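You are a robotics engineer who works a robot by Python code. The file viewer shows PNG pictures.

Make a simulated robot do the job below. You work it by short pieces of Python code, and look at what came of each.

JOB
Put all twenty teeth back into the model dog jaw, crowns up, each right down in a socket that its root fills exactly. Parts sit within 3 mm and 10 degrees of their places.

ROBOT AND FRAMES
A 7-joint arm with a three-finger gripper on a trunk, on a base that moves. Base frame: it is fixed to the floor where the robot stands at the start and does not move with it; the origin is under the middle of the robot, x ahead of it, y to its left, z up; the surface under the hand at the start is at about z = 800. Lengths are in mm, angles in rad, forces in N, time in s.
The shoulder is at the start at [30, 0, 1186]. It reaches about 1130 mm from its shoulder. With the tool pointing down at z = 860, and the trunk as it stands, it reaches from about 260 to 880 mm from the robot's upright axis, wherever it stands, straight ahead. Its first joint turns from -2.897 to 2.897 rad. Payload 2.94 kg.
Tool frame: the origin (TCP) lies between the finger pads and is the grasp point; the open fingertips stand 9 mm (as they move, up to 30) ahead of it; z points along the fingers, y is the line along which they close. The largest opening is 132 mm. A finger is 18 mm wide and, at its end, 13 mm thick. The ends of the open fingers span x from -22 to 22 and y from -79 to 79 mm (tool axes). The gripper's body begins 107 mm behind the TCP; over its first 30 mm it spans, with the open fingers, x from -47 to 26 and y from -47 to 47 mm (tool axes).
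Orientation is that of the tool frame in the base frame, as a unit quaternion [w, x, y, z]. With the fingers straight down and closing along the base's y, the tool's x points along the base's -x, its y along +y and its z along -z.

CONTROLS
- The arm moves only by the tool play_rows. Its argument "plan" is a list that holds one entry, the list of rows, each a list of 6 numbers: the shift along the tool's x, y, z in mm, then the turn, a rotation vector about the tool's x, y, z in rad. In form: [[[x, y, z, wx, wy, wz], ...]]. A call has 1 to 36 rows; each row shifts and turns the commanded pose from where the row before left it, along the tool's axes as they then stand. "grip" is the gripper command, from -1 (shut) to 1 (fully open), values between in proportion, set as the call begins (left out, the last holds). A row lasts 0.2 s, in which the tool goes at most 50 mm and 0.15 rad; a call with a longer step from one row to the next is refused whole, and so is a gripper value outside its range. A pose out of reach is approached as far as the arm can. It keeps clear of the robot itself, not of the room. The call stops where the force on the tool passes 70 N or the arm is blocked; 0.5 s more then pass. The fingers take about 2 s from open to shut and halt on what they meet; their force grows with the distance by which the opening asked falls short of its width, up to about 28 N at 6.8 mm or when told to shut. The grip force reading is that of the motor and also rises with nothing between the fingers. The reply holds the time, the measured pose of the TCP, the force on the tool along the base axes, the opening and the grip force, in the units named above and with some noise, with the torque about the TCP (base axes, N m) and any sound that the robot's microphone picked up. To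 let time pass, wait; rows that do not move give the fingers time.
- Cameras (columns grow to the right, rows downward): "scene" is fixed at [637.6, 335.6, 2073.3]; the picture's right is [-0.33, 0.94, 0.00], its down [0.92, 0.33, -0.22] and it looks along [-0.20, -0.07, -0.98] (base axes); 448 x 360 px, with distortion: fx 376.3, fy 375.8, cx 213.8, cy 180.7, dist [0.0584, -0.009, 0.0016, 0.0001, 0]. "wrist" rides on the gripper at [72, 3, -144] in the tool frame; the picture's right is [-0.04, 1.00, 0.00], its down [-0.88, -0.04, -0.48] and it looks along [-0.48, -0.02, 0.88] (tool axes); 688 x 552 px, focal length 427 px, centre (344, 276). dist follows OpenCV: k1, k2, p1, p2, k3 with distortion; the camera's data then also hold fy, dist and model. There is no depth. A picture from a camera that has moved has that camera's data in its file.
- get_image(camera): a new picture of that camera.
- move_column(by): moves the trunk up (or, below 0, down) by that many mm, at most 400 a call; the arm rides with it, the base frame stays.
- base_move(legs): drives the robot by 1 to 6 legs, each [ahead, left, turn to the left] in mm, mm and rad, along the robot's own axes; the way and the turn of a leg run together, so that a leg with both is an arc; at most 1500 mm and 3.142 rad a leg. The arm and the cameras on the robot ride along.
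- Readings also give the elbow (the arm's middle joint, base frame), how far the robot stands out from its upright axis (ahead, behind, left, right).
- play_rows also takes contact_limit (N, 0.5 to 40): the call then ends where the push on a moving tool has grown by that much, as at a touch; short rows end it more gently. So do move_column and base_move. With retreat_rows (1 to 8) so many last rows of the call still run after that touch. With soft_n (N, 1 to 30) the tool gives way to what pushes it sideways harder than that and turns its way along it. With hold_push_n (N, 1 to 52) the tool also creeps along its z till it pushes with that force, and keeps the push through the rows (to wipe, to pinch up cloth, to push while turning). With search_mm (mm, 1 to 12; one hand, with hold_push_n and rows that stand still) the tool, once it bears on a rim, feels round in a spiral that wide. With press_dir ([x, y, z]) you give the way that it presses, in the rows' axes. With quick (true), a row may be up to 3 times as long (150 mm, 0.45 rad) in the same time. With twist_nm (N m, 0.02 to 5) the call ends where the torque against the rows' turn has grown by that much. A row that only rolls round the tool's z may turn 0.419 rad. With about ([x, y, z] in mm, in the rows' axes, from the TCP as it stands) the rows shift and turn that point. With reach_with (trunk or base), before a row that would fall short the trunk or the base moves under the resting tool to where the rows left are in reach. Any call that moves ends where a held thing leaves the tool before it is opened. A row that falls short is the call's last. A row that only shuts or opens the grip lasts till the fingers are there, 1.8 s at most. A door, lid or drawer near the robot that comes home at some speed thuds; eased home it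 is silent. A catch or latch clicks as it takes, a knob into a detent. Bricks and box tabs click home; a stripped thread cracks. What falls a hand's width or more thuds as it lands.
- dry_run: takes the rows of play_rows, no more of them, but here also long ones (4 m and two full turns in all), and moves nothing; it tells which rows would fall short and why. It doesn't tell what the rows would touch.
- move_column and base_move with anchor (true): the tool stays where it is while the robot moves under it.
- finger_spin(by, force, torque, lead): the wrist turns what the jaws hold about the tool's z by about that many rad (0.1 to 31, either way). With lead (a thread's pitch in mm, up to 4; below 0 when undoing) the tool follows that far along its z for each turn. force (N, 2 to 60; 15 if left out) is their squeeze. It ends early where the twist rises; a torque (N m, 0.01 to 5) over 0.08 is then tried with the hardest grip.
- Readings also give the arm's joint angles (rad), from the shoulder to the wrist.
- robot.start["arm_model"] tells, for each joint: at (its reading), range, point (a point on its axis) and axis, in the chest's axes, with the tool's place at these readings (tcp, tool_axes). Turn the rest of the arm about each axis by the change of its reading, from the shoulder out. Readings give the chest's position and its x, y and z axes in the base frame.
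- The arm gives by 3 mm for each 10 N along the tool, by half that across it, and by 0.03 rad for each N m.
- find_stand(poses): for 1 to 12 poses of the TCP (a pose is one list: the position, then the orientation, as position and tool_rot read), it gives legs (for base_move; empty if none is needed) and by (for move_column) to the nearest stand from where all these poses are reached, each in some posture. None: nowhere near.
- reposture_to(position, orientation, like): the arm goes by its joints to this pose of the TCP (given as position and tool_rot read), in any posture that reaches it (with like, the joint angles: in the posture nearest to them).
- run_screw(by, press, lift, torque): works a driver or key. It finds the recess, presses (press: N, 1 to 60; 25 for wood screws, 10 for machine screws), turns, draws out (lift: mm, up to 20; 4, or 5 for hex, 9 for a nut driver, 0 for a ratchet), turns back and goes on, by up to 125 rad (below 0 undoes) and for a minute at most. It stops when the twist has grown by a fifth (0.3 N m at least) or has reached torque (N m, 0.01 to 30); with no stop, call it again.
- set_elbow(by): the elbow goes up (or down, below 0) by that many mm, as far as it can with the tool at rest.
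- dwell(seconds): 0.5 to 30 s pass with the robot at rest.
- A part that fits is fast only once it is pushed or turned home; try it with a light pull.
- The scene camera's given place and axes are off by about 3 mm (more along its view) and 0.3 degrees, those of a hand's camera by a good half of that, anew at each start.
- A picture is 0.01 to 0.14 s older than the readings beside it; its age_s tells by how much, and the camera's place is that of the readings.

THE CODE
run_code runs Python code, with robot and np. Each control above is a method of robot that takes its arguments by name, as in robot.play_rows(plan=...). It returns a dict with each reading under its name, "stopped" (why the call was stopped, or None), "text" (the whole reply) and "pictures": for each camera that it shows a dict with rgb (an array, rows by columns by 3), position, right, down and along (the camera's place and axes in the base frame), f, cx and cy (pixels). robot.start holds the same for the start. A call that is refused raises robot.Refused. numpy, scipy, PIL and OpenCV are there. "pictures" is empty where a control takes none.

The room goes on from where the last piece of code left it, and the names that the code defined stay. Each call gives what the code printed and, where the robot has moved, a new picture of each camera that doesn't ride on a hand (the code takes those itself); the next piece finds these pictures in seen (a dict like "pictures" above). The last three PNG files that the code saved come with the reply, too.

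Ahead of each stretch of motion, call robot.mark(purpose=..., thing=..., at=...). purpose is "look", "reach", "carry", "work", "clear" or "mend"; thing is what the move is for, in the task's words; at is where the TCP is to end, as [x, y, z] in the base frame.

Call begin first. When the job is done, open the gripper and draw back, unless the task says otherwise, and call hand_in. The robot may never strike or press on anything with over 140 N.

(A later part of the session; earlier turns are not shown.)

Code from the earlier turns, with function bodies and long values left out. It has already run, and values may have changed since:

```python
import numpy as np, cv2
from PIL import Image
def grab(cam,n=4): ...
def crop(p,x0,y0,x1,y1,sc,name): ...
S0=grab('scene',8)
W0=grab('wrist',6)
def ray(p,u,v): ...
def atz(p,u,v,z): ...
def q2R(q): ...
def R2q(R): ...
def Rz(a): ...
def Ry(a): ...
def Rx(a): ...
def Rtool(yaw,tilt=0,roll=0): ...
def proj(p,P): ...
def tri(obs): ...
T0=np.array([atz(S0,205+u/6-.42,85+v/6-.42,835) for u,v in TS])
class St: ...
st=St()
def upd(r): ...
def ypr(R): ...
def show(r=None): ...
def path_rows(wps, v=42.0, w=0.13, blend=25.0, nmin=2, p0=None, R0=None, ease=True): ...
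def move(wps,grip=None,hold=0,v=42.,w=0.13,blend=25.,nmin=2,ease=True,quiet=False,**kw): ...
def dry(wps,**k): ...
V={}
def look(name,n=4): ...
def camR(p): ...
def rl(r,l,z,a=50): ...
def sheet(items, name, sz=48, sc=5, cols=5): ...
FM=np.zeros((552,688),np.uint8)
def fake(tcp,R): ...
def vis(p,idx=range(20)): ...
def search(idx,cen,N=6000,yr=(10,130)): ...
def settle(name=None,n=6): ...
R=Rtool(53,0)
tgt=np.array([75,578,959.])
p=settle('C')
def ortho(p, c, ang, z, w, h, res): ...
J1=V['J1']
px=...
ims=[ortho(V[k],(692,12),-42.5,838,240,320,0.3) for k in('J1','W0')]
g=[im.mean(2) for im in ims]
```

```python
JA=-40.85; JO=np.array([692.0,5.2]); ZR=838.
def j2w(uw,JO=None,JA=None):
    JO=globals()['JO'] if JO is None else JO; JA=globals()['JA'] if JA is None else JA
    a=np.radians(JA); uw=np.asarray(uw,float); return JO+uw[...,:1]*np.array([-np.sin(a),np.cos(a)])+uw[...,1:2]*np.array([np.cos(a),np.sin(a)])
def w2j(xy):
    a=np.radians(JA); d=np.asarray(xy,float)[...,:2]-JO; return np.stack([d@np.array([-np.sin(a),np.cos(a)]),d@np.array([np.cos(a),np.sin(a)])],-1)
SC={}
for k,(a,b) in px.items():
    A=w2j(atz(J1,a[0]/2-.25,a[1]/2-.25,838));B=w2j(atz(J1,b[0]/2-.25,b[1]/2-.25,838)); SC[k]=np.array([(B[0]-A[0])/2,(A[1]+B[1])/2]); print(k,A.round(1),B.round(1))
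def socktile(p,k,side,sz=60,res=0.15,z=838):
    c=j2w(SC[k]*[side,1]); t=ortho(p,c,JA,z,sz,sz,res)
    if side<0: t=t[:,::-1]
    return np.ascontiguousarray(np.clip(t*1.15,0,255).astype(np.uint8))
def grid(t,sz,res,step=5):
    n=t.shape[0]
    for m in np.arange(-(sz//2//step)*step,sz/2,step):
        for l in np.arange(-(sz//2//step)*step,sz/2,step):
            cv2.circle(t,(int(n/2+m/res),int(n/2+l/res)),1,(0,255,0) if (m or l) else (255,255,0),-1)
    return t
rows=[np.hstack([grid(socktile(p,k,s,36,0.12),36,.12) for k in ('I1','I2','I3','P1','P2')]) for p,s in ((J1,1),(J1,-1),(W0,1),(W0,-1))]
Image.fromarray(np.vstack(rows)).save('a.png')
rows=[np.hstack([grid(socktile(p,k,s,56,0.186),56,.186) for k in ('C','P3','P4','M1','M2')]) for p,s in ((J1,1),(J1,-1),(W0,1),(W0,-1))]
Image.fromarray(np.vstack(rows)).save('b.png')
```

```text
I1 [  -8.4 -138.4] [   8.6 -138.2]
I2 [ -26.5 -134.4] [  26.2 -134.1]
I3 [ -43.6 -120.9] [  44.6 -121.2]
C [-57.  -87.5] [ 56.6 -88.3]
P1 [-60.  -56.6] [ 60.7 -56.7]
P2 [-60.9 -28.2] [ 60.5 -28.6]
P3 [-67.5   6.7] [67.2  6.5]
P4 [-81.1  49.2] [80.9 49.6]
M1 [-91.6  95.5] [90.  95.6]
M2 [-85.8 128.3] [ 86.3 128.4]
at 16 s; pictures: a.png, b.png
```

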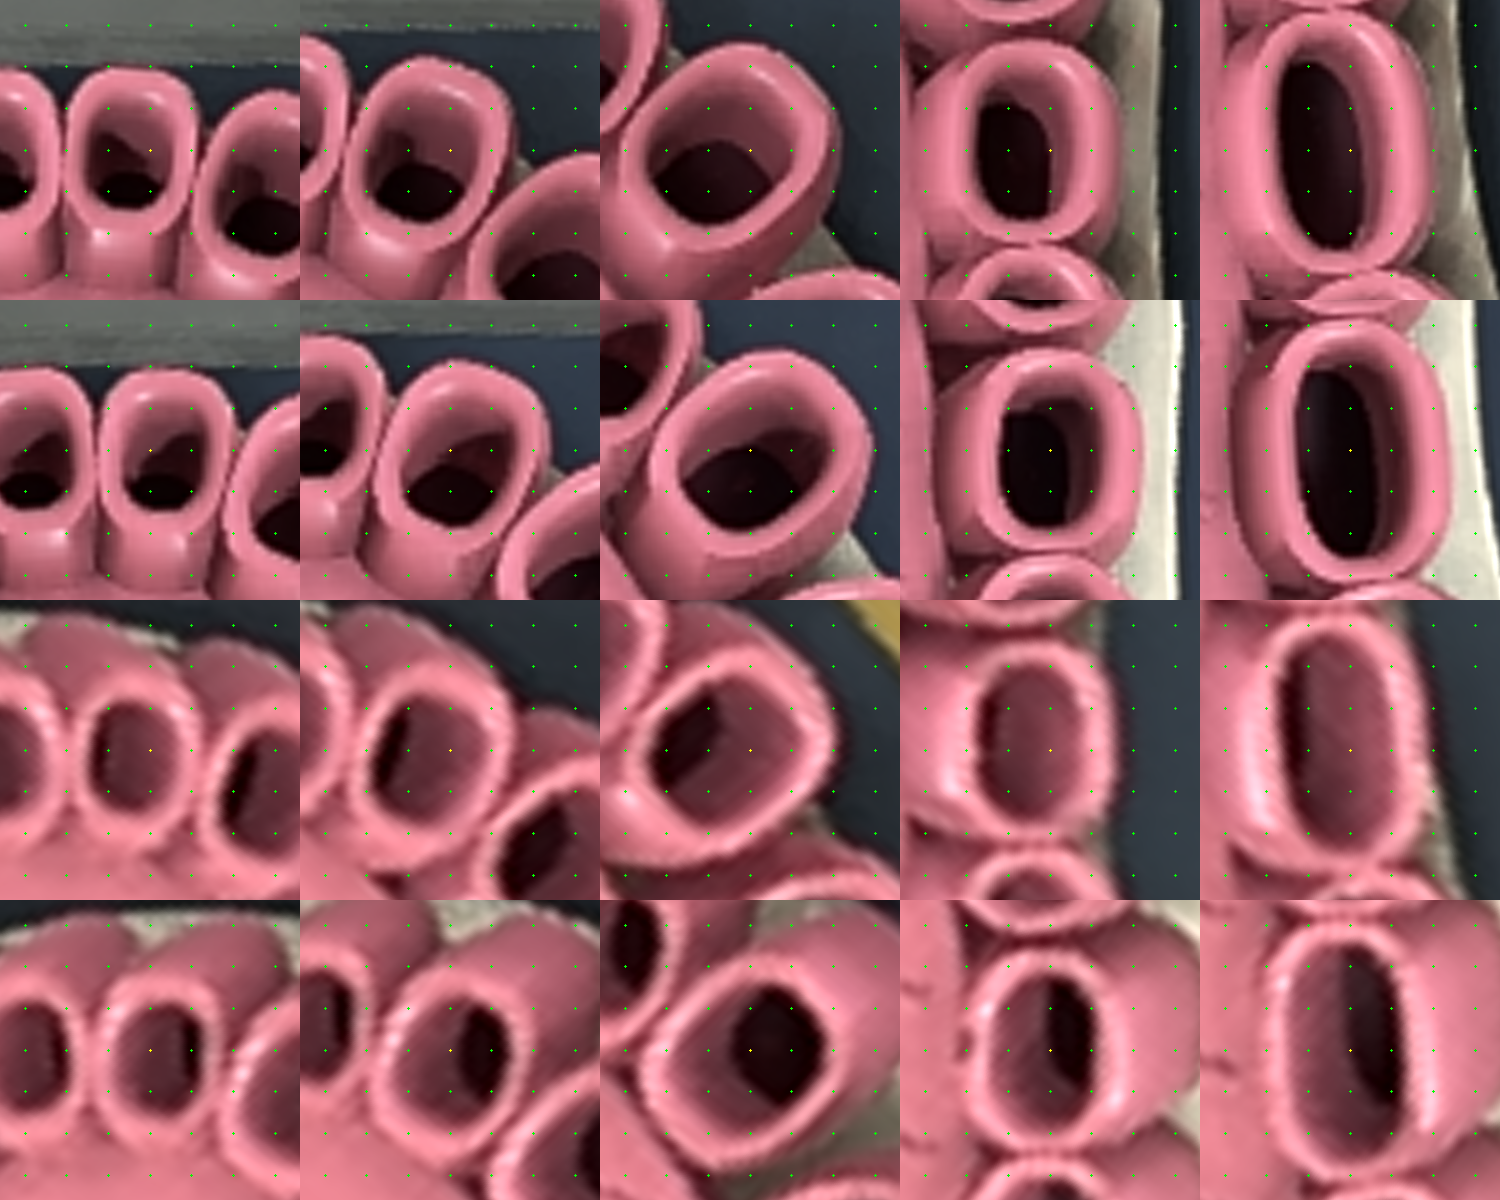

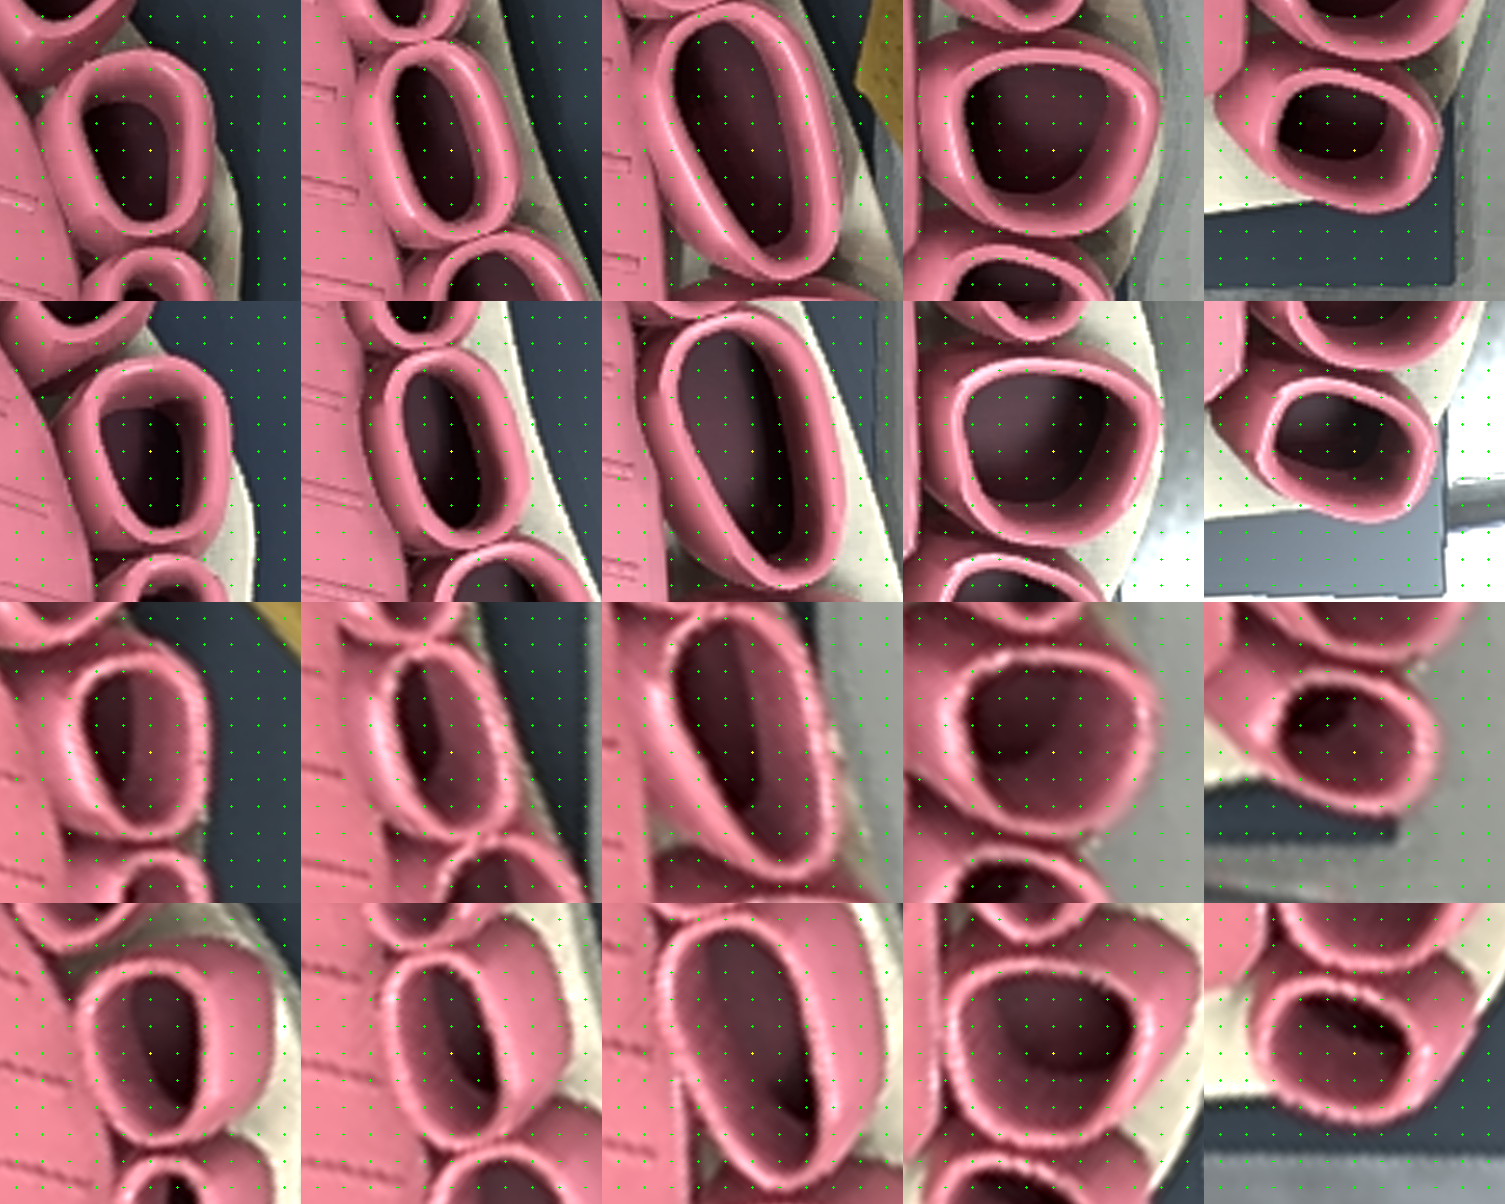

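```python
from scipy.optimize import least_squares
from scipy import ndimage as ndi
TY=['I1','I2','I3','C','P1','P2','P3','P4','M1','M2']
NH=6
def hfun(c,th):
    # support function: c=[a0,a1,b1,a2,b2,...]
    k=np.arange(1,(len(c)-1)//2+1); C=np.cos(np.outer(th,k));S=np.sin(np.outer(th,k)); a=np.array(c[1::2]);b=np.array(c[2::2])
    return c[0]+C@a+S@b, (-S*k)@a+(C*k)@b
def outline(c,n=72,off=0):
    th=np.arange(n)*2*np.pi/n; h,dh=hfun(c,th); N=np.c_[np.cos(th),np.sin(th)]; Tn=np.c_[-np.sin(th),np.cos(th)]
    return (h+off)[:,None]*N+dh[:,None]*Tn,N
def resample(P,n):
    Q=np.vstack([P,P[:1]]); s=np.r_[0,np.cumsum(np.linalg.norm(np.diff(Q,axis=0),axis=1))]; t=np.arange(n)*s[-1]/n
    R_=np.c_[np.interp(t,s,Q[:,0]),np.interp(t,s,Q[:,1])]; T_=np.roll(R_,-1,0)-np.roll(R_,1,0); T_/=np.linalg.norm(T_,axis=1)[:,None]+1e-9
    N=np.c_[T_[:,1],-T_[:,0]]
    if np.sum(N*(R_-R_.mean(0)))<0: N=-N
    return R_,N
def ell(a,b,ang,nh=NH):
    th=np.arange(72)*np.pi/36; t=th-np.radians(ang); h=np.sqrt((a*np.cos(t))**2+(b*np.sin(t))**2)
    return fitc(th,h,nh)
def basis(th,nh=NH):
    B=[np.ones_like(th)]
    for k in range(1,nh+1): B+= [np.cos(k*th),np.sin(k*th)]
    return np.array(B).T
def fitc(th,h,nh=NH): return np.linalg.lstsq(basis(th,nh),h,rcond=None)[0]
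TH=np.arange(180)*np.pi/90; BT=basis(TH); NT=np.c_[np.cos(TH),np.sin(TH)]
def sd2(c,P): return np.max(P@NT.T-BT@c,1)
def samp(img,uv): 
    return ndi.map_coordinates(img,[uv[...,1],uv[...,0]],order=3,mode='nearest',prefilter=False)
def spl(img): return ndi.spline_filter(img.astype(float),order=3,mode='nearest')
JO=np.array([692.0,5.2])+j2w([-2.0,0])-j2w([0,0])
init={'I1':(7.2,5.2,95),'I2':(8.8,6.5,112),'I3':(10.5,8.2,135),'C':(14.5,10,85),'P1':(9.2,6,88),'P2':(12.3,6.5,84),'P3':(15.3,7.7,74),'P4':(24,11,72),'M1':(16,14.5,0),'M2':(13,9.5,15)}
SK={k:ell(*init[k]) for k in TY}
for k in TY: SK[k][1:3]=SC[k]
def rim_edges(p,k,side,jo,ja,rng_=2.5,n=48,z=None):
    z=ZR-0.7 if z is None else z
    if 'Rs' not in p: p['Rs']=spl(ndi.gaussian_filter(p['rgb'][...,0],0.5))
    P,N=resample(outline(SK[k])[0],n); ts=np.arange(-rng_,rng_+.01,0.1)
    Q=P[:,None]+ts[None,:,None]*N[:,None]; W=j2w(Q*[side,1],jo,ja)
    uv=proj(p,np.c_[W.reshape(-1,2),np.full(W.size//2,z)]).reshape(*W.shape)
    I=samp(p['Rs'],uv); g=ndi.gaussian_filter1d(I,2,axis=1,order=1)*10
    j=g.argmax(1); ar=np.arange(n); ok=(j>0)&(j<len(ts)-1)
    return W[ar,j],uv[ar,j],g[ar,j]*ok
def w2jj(xy,jo,ja):
    a=np.radians(ja); d=np.asarray(xy,float)[...,:2]-jo; return np.stack([d@np.array([-np.sin(a),np.cos(a)]),d@np.array([np.cos(a),np.sin(a)])],-1)
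poses={'J1':np.r_[JO,JA],'W0':np.r_[JO,JA]}
for it in range(5):
    E={(v,k,s):rim_edges(V[v],k,s,poses[v][:2],poses[v][2],3 if it<2 else 1.8) for v in poses for k in TY for s in(1,-1)}
    for rep in range(3):
        for k in TY:
            def f(c):
                o=[]
                for v in poses:
                    for s in(1,-1):
                        W,_,g=E[v,k,s]; o.append(sd2(c,w2jj(W,poses[v][:2],poses[v][2])*[s,1])*np.clip(g/50,0,1)*(1 if v=='J1' else .7))
                return np.r_[np.concatenate(o),c[9:]*3]
            SK[k]=least_squares(f,SK[k],loss='soft_l1',f_scale=.3).x
        for v in poses:
            def f(x): return np.concatenate([sd2(SK[k],w2jj(E[v,k,s][0],x[:2],x[2])*[s,1])*np.clip(E[v,k,s][2]/50,0,1) for k in TY for s in(1,-1)])
            o=least_squares(f,poses[v],loss='soft_l1',f_scale=.3); poses[v]=o.x
    print(poses,np.std(o.fun))
JO=poses['J1'][:2].copy(); JA=poses['J1'][2]
def dims(c):
    h=BT@c; w=h[:90]+h[90:]; j=w.argmin(); return round(w[j],1),round(w[(j+45)%90],1),(j*2+90)%180
for k in TY: print(k,SK[k][1:3].round(1),dims(SK[k]),np.round(SK[k][3:],2))
def drawjaw(p,jo,ja,sc=2,z=None):
    im=cv2.resize(np.clip(p['rgb'],0,255).astype(np.uint8),None,fx=sc,fy=sc,interpolation=cv2.INTER_CUBIC)
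    for k in TY:
        for s in (1,-1):
            W=j2w(outline(SK[k])[0]*[s,1],jo,ja); uv=(proj(p,np.c_[W,np.full(len(W),ZR-.7 if z is None else z)])+.5)*sc-.5
            cv2.polylines(im,[np.round(uv*16).astype(np.int32)],True,(0,255,0),1,cv2.LINE_AA,4)
    return im
im=drawjaw(J1,JO,JA,4); Image.fromarray(im[40:1000,850:1950]).save('a.png'); Image.fromarray(im[850:1950,700:2150]).save('b.png')
```

```text
{'J1': array([691.11987322,   4.4148425 , -40.41345998]), 'W0': array([692.0238709 ,   4.79245681, -40.44890216])} 0.341365835231919
{'J1': array([691.22331199,   4.59638139, -40.32538788]), 'W0': array([692.26276252,   4.94086231, -40.34964794])} 0.35647592471110845
{'J1': array([691.23970234,   4.61380653, -40.31340055]), 'W0': array([692.28068845,   4.92198969, -40.35245572])} 0.48742893473887167
{'J1': array([691.24373588,   4.60076936, -40.3168491 ]), 'W0': array([692.29128808,   4.90887563, -40.35517388])} 0.3994347214377369
{'J1': array([691.24403926,   4.58342583, -40.32259324]), 'W0': array([692.30315905,   4.91113111, -40.35143809])} 0.43726025626344855
I1 [   8.1 -137.9] (np.float64(10.6), np.float64(13.5), np.int64(98)) [-0.66 -0.15 -0.01 -0.05 -0.24 -0.1   0.01  0.06 -0.02 -0.05]
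I2 [  25.2 -133.4] (np.float64(13.2), np.float64(15.8), np.int64(112)) [-0.47 -0.46  0.02 -0.03 -0.01 -0.25  0.01  0.06 -0.   -0.01]
I3 [  42.7 -120.8] (np.float64(16.0), np.float64(18.7), np.int64(136)) [ 0.04 -0.65  0.01 -0.04  0.29  0.05 -0.02  0.05  0.    0.02]
C [ 56.2 -89.3] (np.float64(19.3), np.float64(29.5), np.int64(80)) [-2.41  0.81 -0.32 -0.71 -0.39  0.26 -0.29 -0.15  0.01  0.02]
P1 [ 59.1 -57.2] (np.float64(12.6), np.float64(19.1), np.int64(92)) [-1.57 -0.11 -0.04  0.01 -0.35 -0.06 -0.06  0.05 -0.04 -0.03]
P2 [ 60.  -28.9] (np.float64(13.9), np.float64(26.4), np.int64(86)) [-2.96  0.44 -0.03 -0.03 -0.52  0.14 -0.07  0.   -0.11  0.09]
P3 [67.   5.4] (np.float64(16.3), np.float64(32.2), np.int64(74)) [-3.12  2.09 -0.09 -0.02 -0.4   0.59 -0.14 -0.02 -0.01  0.21]
P4 [ 48.9 114.6] (np.float64(116.7), np.float64(256.3), np.int64(90)) [-3.490e+01 -2.259e+01  7.086e+01  8.095e+01 -4.406e+01  1.041e+01
  1.000e-02  1.000e-02 -1.000e-02  0.000e+00]
M1 [90.1 94.1] (np.float64(29.4), np.float64(32.6), np.int64(8)) [ 0.6   0.24  0.23 -1.11 -0.26 -0.19  0.14 -0.26  0.15  0.05]
M2 [ 84.6 127.5] (np.float64(19.3), np.float64(26.7), np.int64(22)) [ 1.3   1.18  0.01  0.05  0.01 -0.4   0.05  0.11 -0.05  0.06]
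at 16 s; pictures: a.png, b.png
```

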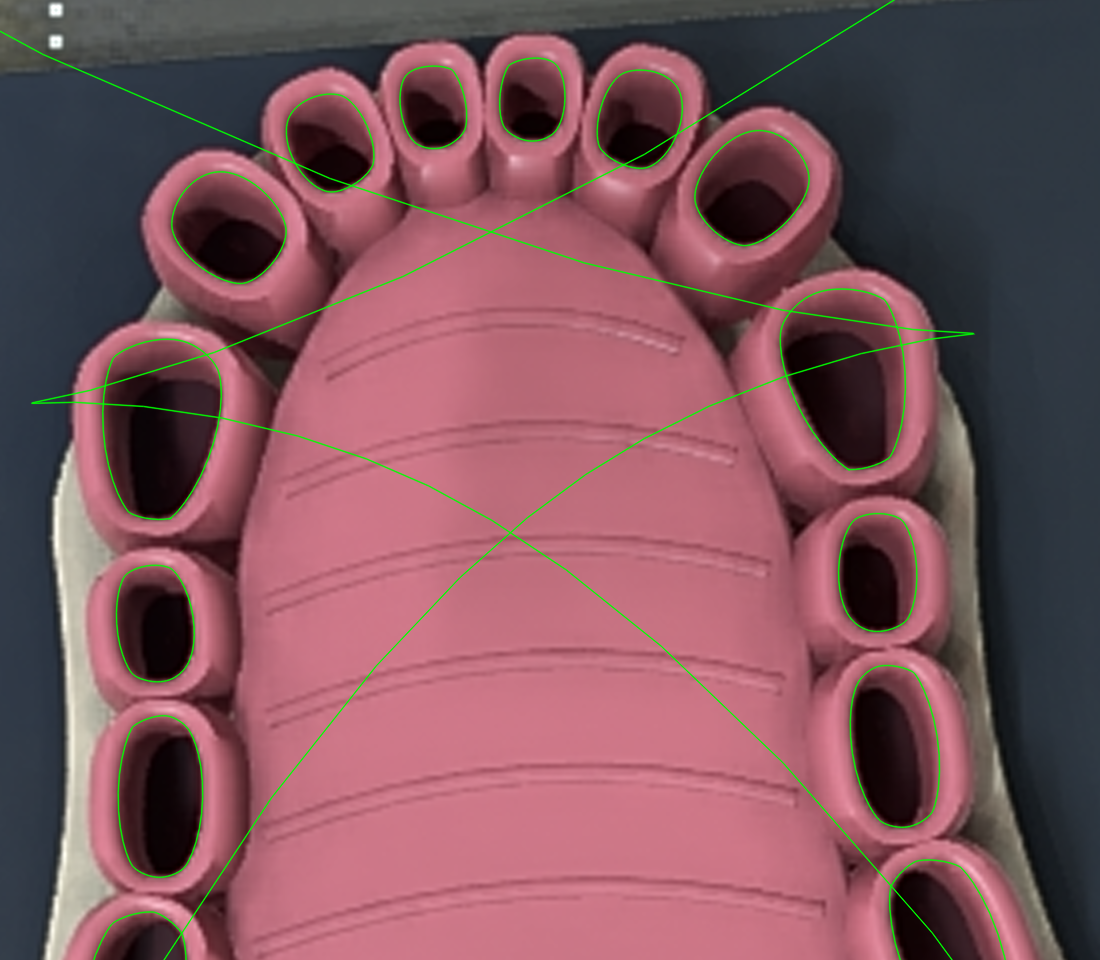

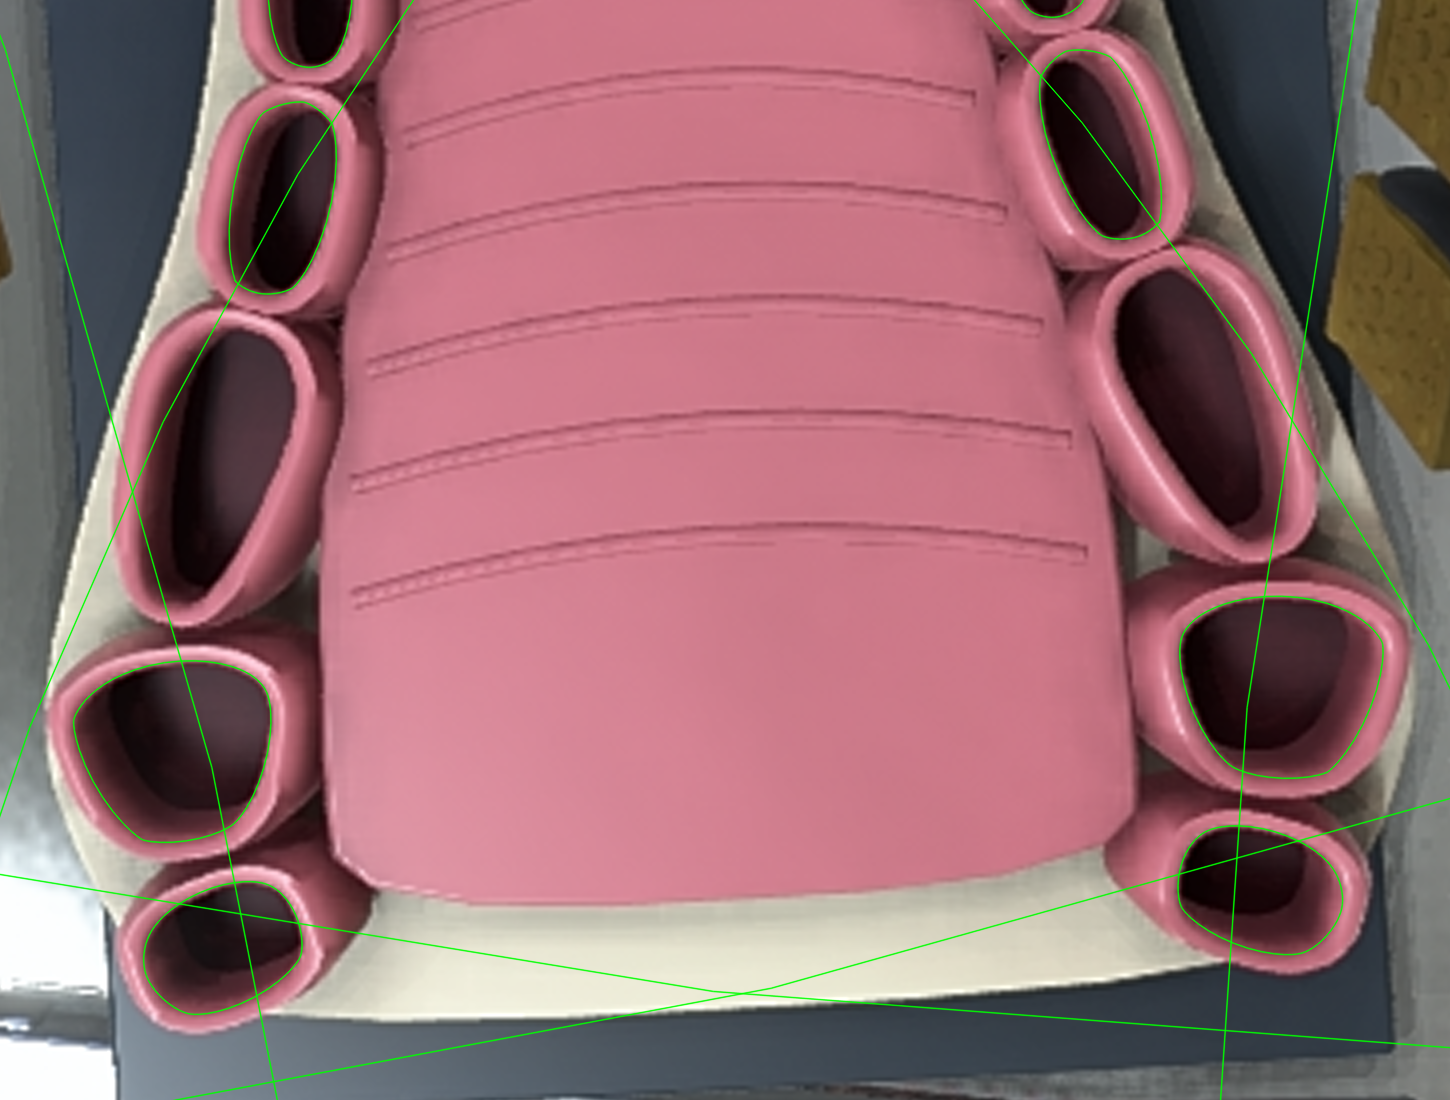

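```python
# shape: s=[cx,cy,phi(deg),a,b,b2,a3,b3,a4,b4,a5,b5,a6,b6]; local x = long axis
def rho(s,t): return 1+s[5]*np.sin(2*t)+sum(s[2*k]*np.cos(k*t)+s[2*k+1]*np.sin(k*t) for k in (3,4,5,6))
def rot2(a): a=np.radians(a); return np.array([[np.cos(a),-np.sin(a)],[np.sin(a),np.cos(a)]])
def outl(s,n=72):
    t=np.arange(n)*2*np.pi/n; r=rho(s,t); return np.array(s[:2])+np.c_[s[3]*r*np.cos(t),s[4]*r*np.sin(t)]@rot2(s[2]).T
def sdS(s,P):
    def F(P):
        q=(P-np.array(s[:2]))@rot2(s[2])/np.array(s[3:5]); return np.hypot(q[:,0],q[:,1])-rho(s,np.arctan2(q[:,1],q[:,0]))
    f=F(P); e=1e-3; return f/np.hypot((F(P+[e,0])-f)/e,(F(P+[0,e])-f)/e)
cen={k:SK[k][1:3].copy() for k in TY}; cen['P4']=np.array([80.3,47.5])
SK={k:np.r_[cen[k],init[k][2],init[k][0],init[k][1],np.zeros(9)] for k in TY}
def rim_edges(p,k,side,jo,ja,rng_=2.5,n=48,z=None):
    z=ZR-0.7 if z is None else z
    if 'Rs' not in p: p['Rs']=spl(ndi.gaussian_filter(p['rgb'][...,0],0.5))
    P,N=resample(outl(SK[k]),n); ts=np.arange(-rng_,rng_+.01,0.1)
    Q=P[:,None]+ts[None,:,None]*N[:,None]; W=j2w(Q*[side,1],jo,ja)
    uv=proj(p,np.c_[W.reshape(-1,2),np.full(W.size//2,z)]).reshape(*W.shape)
    I=samp(p['Rs'],uv); g=ndi.gaussian_filter1d(I,2,axis=1,order=1)*10
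    j=g.argmax(1); ar=np.arange(n); ok=(j>0)&(j<len(ts)-1)
    Nw=W[:,-1]-W[:,0]; Nw/=np.linalg.norm(Nw,axis=1)[:,None]
    near=np.sum(Nw*(p['position'][:2]-W[ar,j]),1)/(p['position'][2]-z)   # tan of view lean along the normal
    u=uv[ar,j]; ok&=(u[:,0]>2)&(u[:,0]<685)&(u[:,1]>2)&(u[:,1]<549)
    return W[ar,j],u,g[ar,j]*ok,near
def ew(g,near): return np.clip(g/50,0,1)*np.clip(0.6+near*3,0.2,1)
for it in range(5):
    E={(v,k,s):rim_edges(V[v],k,s,poses[v][:2],poses[v][2],3 if it<2 else 1.8) for v in poses for k in TY for s in(1,-1)}
    for rep in range(2):
        for k in TY:
            def f(c):
                o=[]
                for v in poses:
                    for s in(1,-1):
                        W,_,g,nr=E[v,k,s]; o.append(sdS(c,w2jj(W,poses[v][:2],poses[v][2])*[s,1])*ew(g,nr)*(1 if v=='J1' else .8))
                return np.r_[np.concatenate(o),c[5]*50,c[6:10]*3,c[10:]*15]
            SK[k]=least_squares(f,SK[k],loss='soft_l1',f_scale=.3).x
        for v in poses:
            def f(x): return np.concatenate([sdS(SK[k],w2jj(E[v,k,s][0],x[:2],x[2])*[s,1])*ew(*E[v,k,s][2:]) for k in TY for s in(1,-1)])
            o=least_squares(f,poses[v],loss='soft_l1',f_scale=.3); poses[v]=o.x
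print(poses,np.std(o.fun))
JO=poses['J1'][:2].copy(); JA=poses['J1'][2]
np.set_printoptions(suppress=True,linewidth=200,precision=3)
for k in TY: print(k,SK[k][:5].round(1),SK[k][5:].round(3))
def drawjaw(p,jo,ja,sc=2,z=None):
    im=cv2.resize(np.clip(p['rgb'],0,255).astype(np.uint8),None,fx=sc,fy=sc,interpolation=cv2.INTER_CUBIC)
    for k in TY:
        for s in (1,-1):
            W=j2w(outl(SK[k])*[s,1],jo,ja); uv=(proj(p,np.c_[W,np.full(len(W),ZR-.7 if z is None else z)])+.5)*sc-.5
            cv2.polylines(im,[np.round(uv*16).astype(np.int32)],True,(0,255,0),1,cv2.LINE_AA,4)
    return im
im=drawjaw(J1,JO,JA,4); Image.fromarray(im[40:1000,850:1950]).save('a.png'); Image.fromarray(im[850:1950,700:2150]).save('b.png')
```

```text
{'J1': array([691.44544834,   4.59307725, -40.32354559]), 'W0': array([691.95792954,   4.8459786 , -40.36635857])} 0.1508756222016228
I1 [   8.  -137.8   94.4    6.7    5.3] [-0.    -0.008 -0.    -0.036  0.002  0.007 -0.005  0.003  0.002]
I2 [  25.2 -133.2  110.8    7.9    6.5] [ 0.    -0.004  0.01  -0.027 -0.007 -0.005 -0.006 -0.001  0.001]
I3 [  42.6 -120.8  138.8    9.4    8. ] [-0.    -0.001 -0.002 -0.031 -0.002 -0.004  0.005  0.     0.   ]
C [ 56.  -89.5  79.2  14.9   9.4] [-0.     0.075  0.006 -0.027 -0.002 -0.013  0.001  0.001  0.001]
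P1 [ 58.9 -57.1  90.7   9.7   6.3] [ 0.    -0.007 -0.007 -0.038 -0.004 -0.002  0.007  0.007  0.007]
P2 [ 59.9 -28.9  85.2  13.5   6.9] [ 0.     0.001 -0.004 -0.036 -0.003 -0.003  0.005  0.     0.002]
P3 [66.8  5.2 73.9 16.6  8.2] [ 0.     0.006 -0.008 -0.037 -0.003 -0.001 -0.004  0.003 -0.003]
P4 [81.  47.  70.4 24.1 10.8] [ 0.     0.084 -0.001 -0.019  0.001 -0.014  0.001  0.006 -0.   ]
M1 [90.  94.1 15.9 15.9 15. ] [ 0.    -0.048 -0.052 -0.023  0.019 -0.016 -0.006 -0.001  0.005]
M2 [ 84.3 127.3  22.7  13.2   9.9] [ 0.    -0.017  0.006 -0.042  0.004  0.    -0.002 -0.005  0.004]
at 16 s; pictures: a.png, b.png
```

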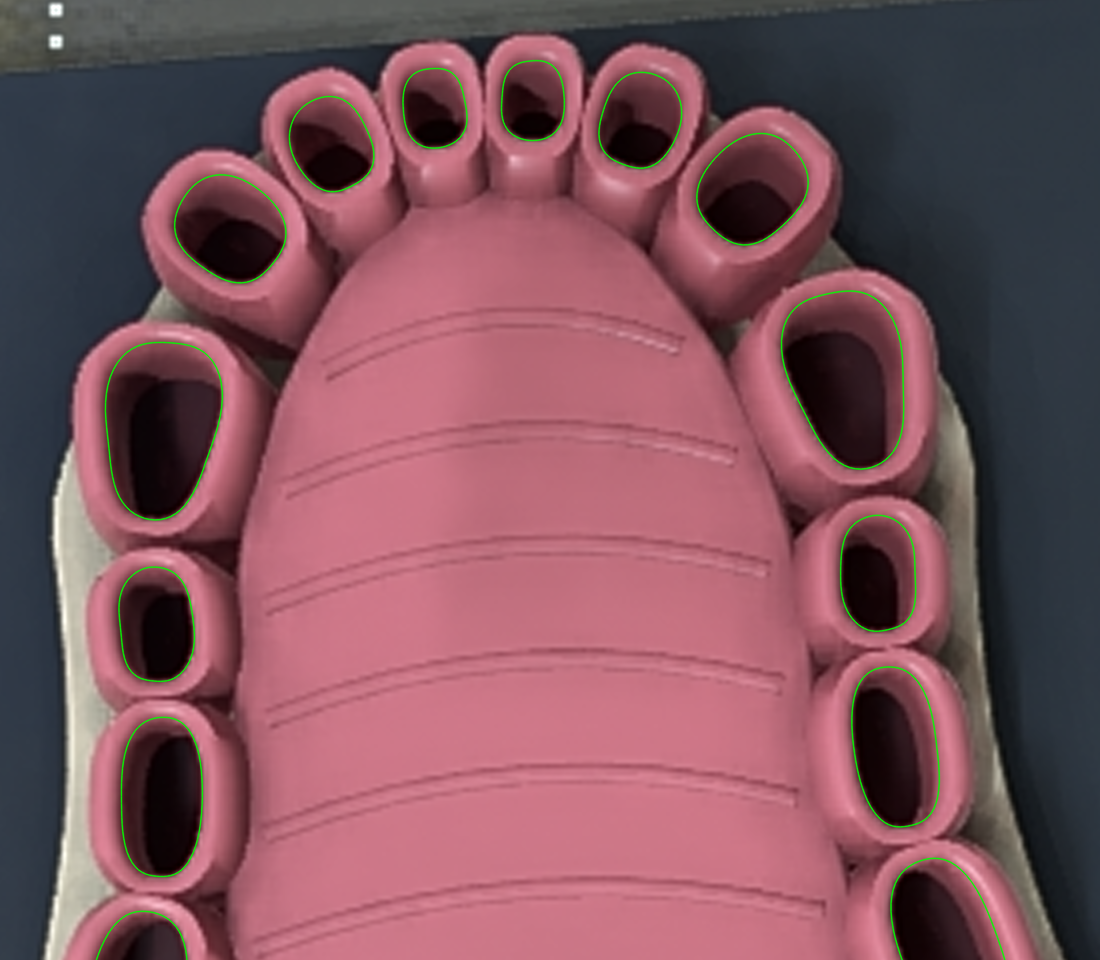

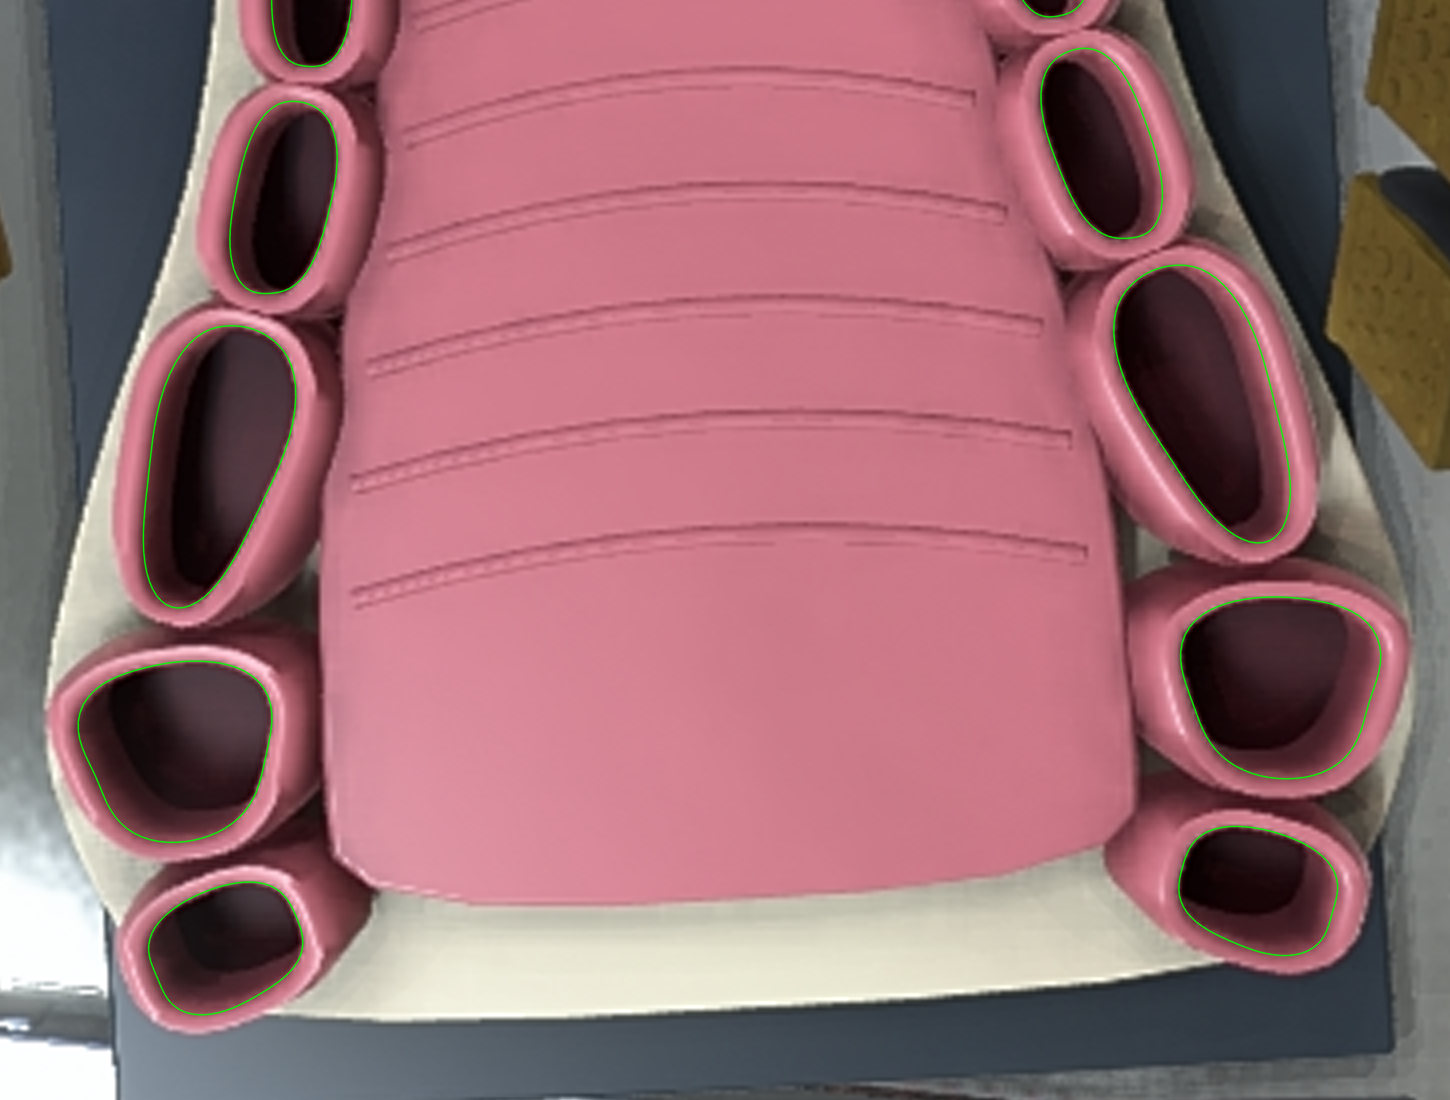

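```python
A,B,C=V['A'],V['B'],V['C']
def sheetc(items,name,sz=24,sc=10,cols=4):
    tiles=[]
    for p,u,v,lab in items:
        u=int(u);v=int(v)
        im=np.clip(p['rgb'],0,255).astype(np.uint8)
        M=np.array([[sc,0,sc*(sz-u)],[0,sc,sc*(sz-v)]],float)
        t=cv2.warpAffine(im,M,(2*sz*sc,2*sz*sc),flags=cv2.INTER_CUBIC)
        cv2.putText(t,f'{lab} c=({u},{v})',(5,20),0,0.6,(255,255,0),2); tiles.append(t)
    while len(tiles)%cols: tiles.append(np.zeros_like(tiles[0]))
    Image.fromarray(np.vstack([np.hstack(tiles[i:i+cols]) for i in range(0,len(tiles),cols)])).save(name)
sheetc([(A,486,137,'A2'),(C,32,37,'C2'),(A,431,358,'A8'),(C,42,264,'C8'),(B,464,280,'B16'),(C,177,442,'C16'),(B,388,318,'B17'),(C,140,478,'C17')],'a.png',sz=36,sc=5)
for uv in [(138,592),(460,470),(640,405),(900,314),(1200,190)]:
    q=atz(S0,uv[0]/3-.33,uv[1]/3-.33,800); print(q.round())
print(tri([(A,1030/2,345/2),(C,181/2,160/2)]),tri([(A,1159/2,360/2),(C,333/2,183/2)]))
print(tri([(B,1087/2,143/2),(C,0,0)])[0] if 0 else '')
```

```text
[ 614. -278.  800.]
[359.  11. 800.]
[213. 182. 800.]
[  0. 439. 800.]
[-273.  735.  800.]
(array([187.939, 437.838, 813.041]), [array([0.1, 0.5]), array([-0.2, -0.5])]) (array([157.544, 471.191, 810.179]), [array([-0. , -0.7]), array([0.2, 0.9])])
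at 16 s; pictures: a.png
```

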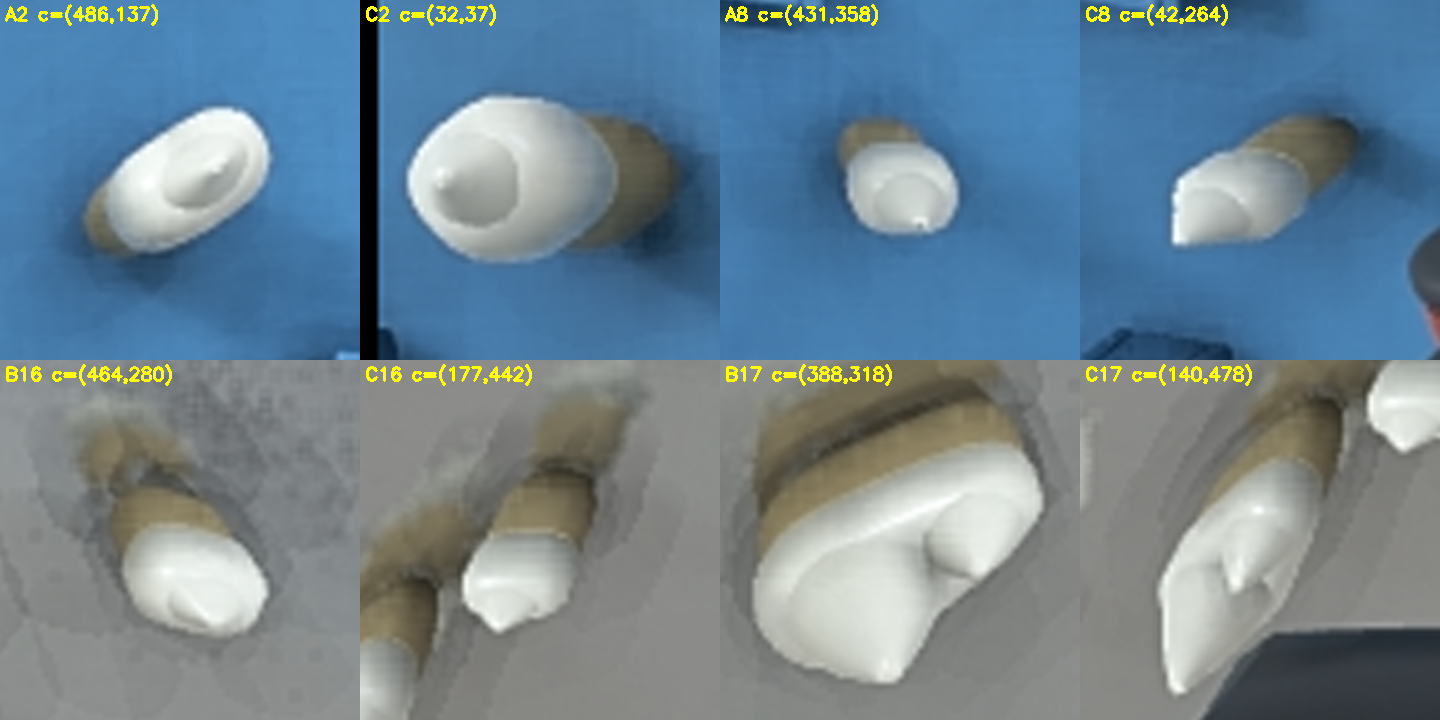

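```python
def hull_sd(uv,X):
    H=uv[cv2.convexHull(uv.astype(np.float32),returnPoints=False)[:,0]]
    E_=np.roll(H,-1,0)-H; L=np.linalg.norm(E_,axis=1); k=L>1e-6; H=H[k];E_=E_[k]/L[k,None]
    N=np.c_[E_[:,1],-E_[:,0]]
    if np.sum(N*(H-H.mean(0)))<0: N=-N
    return np.max(X@N.T-np.sum(N*H,1),1)
TT=np.arange(48)*2*np.pi/48
def ring(g,off,z):
    r=1+g.get('a3',0)*np.cos(3*TT)+g.get('a4',-.036)*np.cos(4*TT)+g.get('a5',0)*np.cos(5*TT)
    return np.c_[(g['a']+off)*r*np.cos(TT),(g['b']+off)*r*np.sin(TT),np.full(48,z)]
def parts(g):
    hr,hc=g['hr'],g['hc']
    root=np.vstack([ring(g,-g['t0'],0),ring(g,-g['tm'],4),ring(g,-g['t1'],hr)])
    rs=g['rs']; rz=g['rz']
    col=[ring(g,-g['tc'],hr),ring(g,0,hr+g['hm'])]+[ring(g,-g['t2']-rs*(1-np.cos(a)),hr+hc-rz+rz*np.sin(a)) for a in np.radians([0,30,60,90])]
    out=[root,np.vstack(col)]
    for j in range(g['nc']):
        cx,cy,ca,cb,h,lx=[g[f'{n}{j}'] for n in('cx','cy','ca','cb','ch','lx')]
        t=TT[::2]; out.append(np.vstack([np.c_[cx+lx*s*s+(ca*w+.4)*np.cos(t),cy+(cb*w+.4)*np.sin(t),np.full(24,hr+hc+h*s)] for s in np.linspace(0,1,6) for w in [1-s**g['ex']]]))
    return out
def tpose(g): return Rz(g['phi'])@Ry(g.get('ty',0))@Rx(g.get('tx',0)),np.array([g['x'],g['y'],g['z']])
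def pparts(g,p):
    R,t=tpose(g); return [proj(p,P@R.T+t) for P in parts(g)]
def chans(p):
    if 'Wc' not in p:
        im=p['rgb']; W=np.minimum(im[...,0],im[...,2]); p['W']=W; p['Wc']=spl(ndi.gaussian_filter(W,.5))
        p['Tn']=im[...,0]-im[...,2]; p['Tc']=spl(ndi.gaussian_filter(p['Tn'],.6))
        p['Yel']=(im[...,0]-im[...,2])/(im[...,0]+1)
def t_edges(g,p,rng_=4,mask=None):
    chans(p); pp=pparts(g,p); ts=np.arange(-rng_,rng_+.01,.2); res=[]
    for kind,ids in(('w',range(1,len(pp))),('r',[0])):
        Ps=[];Ns=[]
        for i in ids:
            H=pp[i][cv2.convexHull(pp[i].astype(np.float32),returnPoints=False)[:,0]]
            per=np.linalg.norm(np.roll(H,-1,0)-H,axis=1).sum(); P,N=resample(H,max(8,int(per/1.5)))
            ok=np.ones(len(P),bool)
            for j in range(1,len(pp)):
                if j!=i: ok&=hull_sd(pp[j],P)>(2 if kind=='r' else 0)
            Ps.append(P[ok]);Ns.append(N[ok])
        P=np.vstack(Ps);N=np.vstack(Ns)
        ok=(P[:,0]>rng_)&(P[:,0]<687-rng_)&(P[:,1]>rng_)&(P[:,1]<551-rng_); P=P[ok];N=N[ok]
        m=p.get('FM',FM) if mask is None else mask
        ok=~ndi.binary_dilation(m,iterations=2)[P[:,1].round().astype(int),P[:,0].round().astype(int)]; P=P[ok];N=N[ok]
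        if len(P)==0: res.append((np.zeros((0,2)),np.zeros(0))); continue
        Q=P[:,None]+ts[None,:,None]*N[:,None]; I=samp(p['Wc'] if kind=='w' else p['Tc'],Q)
        G=-ndi.gaussian_filter1d(I,2,axis=1,order=1)*5; j=(G*np.exp(-.5*(ts/rng_/1.3)**2)).argmax(1); ar=np.arange(len(P)); ok=(j>0)&(j<len(ts)-1)
        j=np.clip(j,1,len(ts)-2); a_,b_,c_=G[ar,j-1],G[ar,j],G[ar,j+1]; dj=np.clip((a_-c_)/(2*(a_-2*b_+c_)-1e-9),-1,1)
        X=Q[ar,j]+(dj*.2)[:,None]*N; w=np.clip(b_/(20 if kind=='w' else 25),0,1)*ok*(1 if kind=='w' else .7)
        res.append((X,w))
    return res
def t_res(g,p,E):
    pp=pparts(g,p); (Xw,ww),(Xr,wr)=E
    rw=np.min([hull_sd(q,Xw) for q in pp[1:]],0)*ww if len(Xw) else np.zeros(0)
    return np.r_[rw,hull_sd(pp[0],Xr)*wr if len(Xr) else []]
def t_fit(g,views,free,prior={},rngs=(6,4,2.5,2),shift=False):
    g=dict(g); g0=dict(g); sh=np.zeros((len(views),2))
    def vv(p,s): q=dict(p); q['cx']=p['cx']+s[0]; q['cy']=p['cy']+s[1]; return q
    for p in views: chans(p)
    for rg in rngs:
        E=[t_edges(g,vv(p,s),rg) for p,s in zip(views,sh)]
        def f(x):
            h=dict(g); h.update(zip(free,x)); s_=x[len(free):].reshape(-1,2) if shift else sh
            return np.concatenate([t_res(h,vv(p,s),e) for p,e,s in zip(views,E,s_)]+[[(h[k]-g0[k])/s for k,s in prior.items() if k in free]]+([s_.ravel()/shift] if shift else []))
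        o=least_squares(f,np.r_[[g[k] for k in free],sh.ravel() if shift else []],loss='soft_l1',f_scale=.4,diff_step=None,max_nfev=25,x_scale='jac'); g.update(zip(free,o.x))
        if shift: sh=o.x[len(free):].reshape(-1,2)
    g['rms']=float(np.sqrt(np.mean(o.fun**2))); g['sh']=sh; return g
def t_draw(g,p,sz=36,sc=5,lab='',s=(0,0)):
    pp=[q+s for q in pparts(g,p)]; allp=np.vstack(pp); u,v=(allp.min(0)+allp.max(0))/2
    M=np.array([[sc,0,sc*(sz-u)],[0,sc,sc*(sz-v)]],float); t=cv2.warpAffine(np.clip(p['rgb'],0,255).astype(np.uint8),M,(int(2*sz*sc),int(2*sz*sc)),flags=cv2.INTER_CUBIC)
    for i,q in enumerate(pp):
        H=cv2.convexHull(((q-[u,v]+sz)*sc*16).astype(np.int32)); cv2.polylines(t,[H],True,(0,255,0) if i==0 else (255,0,0),1,cv2.LINE_AA,4)
    cv2.putText(t,str(lab),(5,20),0,.6,(255,255,0),2); return t
def tiles(ts,name,cols=4):
    ts=list(ts)
    while len(ts)%cols: ts.append(np.zeros_like(ts[0]))
    Image.fromarray(np.vstack([np.hstack(ts[i:i+cols]) for i in range(0,len(ts),cols)])).save(name)
def tp(c,xy): return c[0]+(xy[0]%360-180)/5, c[1]+(xy[1]%360-180)/5
ap={2:tri([(A,*tp((486,137),(222,172))),(C,*tp((32,37),(441,181)))]),8:tri([(A,*tp((431,358),(922,224))),(C,*tp((42,264),(1177,241)))]),16:tri([(B,*tp((464,280),(208,621))),(C,*tp((177,442),(499,629)))]),17:tri([(B,*tp((388,318),(885,677))),(C,*tp((140,478),(1177,689)))])}
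print(ap)
base=dict(hr=20,hc=14,t0=2.0,tm=1.2,t1=.7,tc=.5,hm=3,t2=.2,rs=2,rz=3,nc=1,cx0=0,cy0=0,lx0=0,ex=1.3,a3=0,a4=-.036)
G={}
G[2]=dict(base,x=ap[2][0][0],y=ap[2][0][1],z=803,phi=105,a=9.7,b=6.3,ca0=5,cb0=3.5,ch0=7)
G[8]=dict(base,x=ap[8][0][0],y=ap[8][0][1],z=803,phi=150,a=7,b=5.5,ca0=4,cb0=3.5,ch0=9)
G[16]=dict(base,x=ap[16][0][0],y=ap[16][0][1],z=800,phi=140,a=9.7,b=6.3,ca0=5,cb0=3.5,ch0=7)
tiles([t_draw(G[i],p) for i,vs in ((2,(A,C)),(8,(A,C)),(16,(B,C))) for p in vs],'a.png')
```

```text
{2: (array([191.661, 407.017, 839.13 ]), [array([ 0. , -0.3]), array([0.2, 0.5])]), 8: (array([314.309, 494.19 , 840.617]), [array([0.1, 0.2]), array([-0. , -0.1])]), 16: (array([388.926, 684.872, 833.257]), [array([-0. , -0.1]), array([0. , 0.1])]), 17: (array([455.116, 694.083, 848.754]), [array([-0.2, -0.7]), array([0.2, 0.5])])}
at 16 s; pictures: a.png
```

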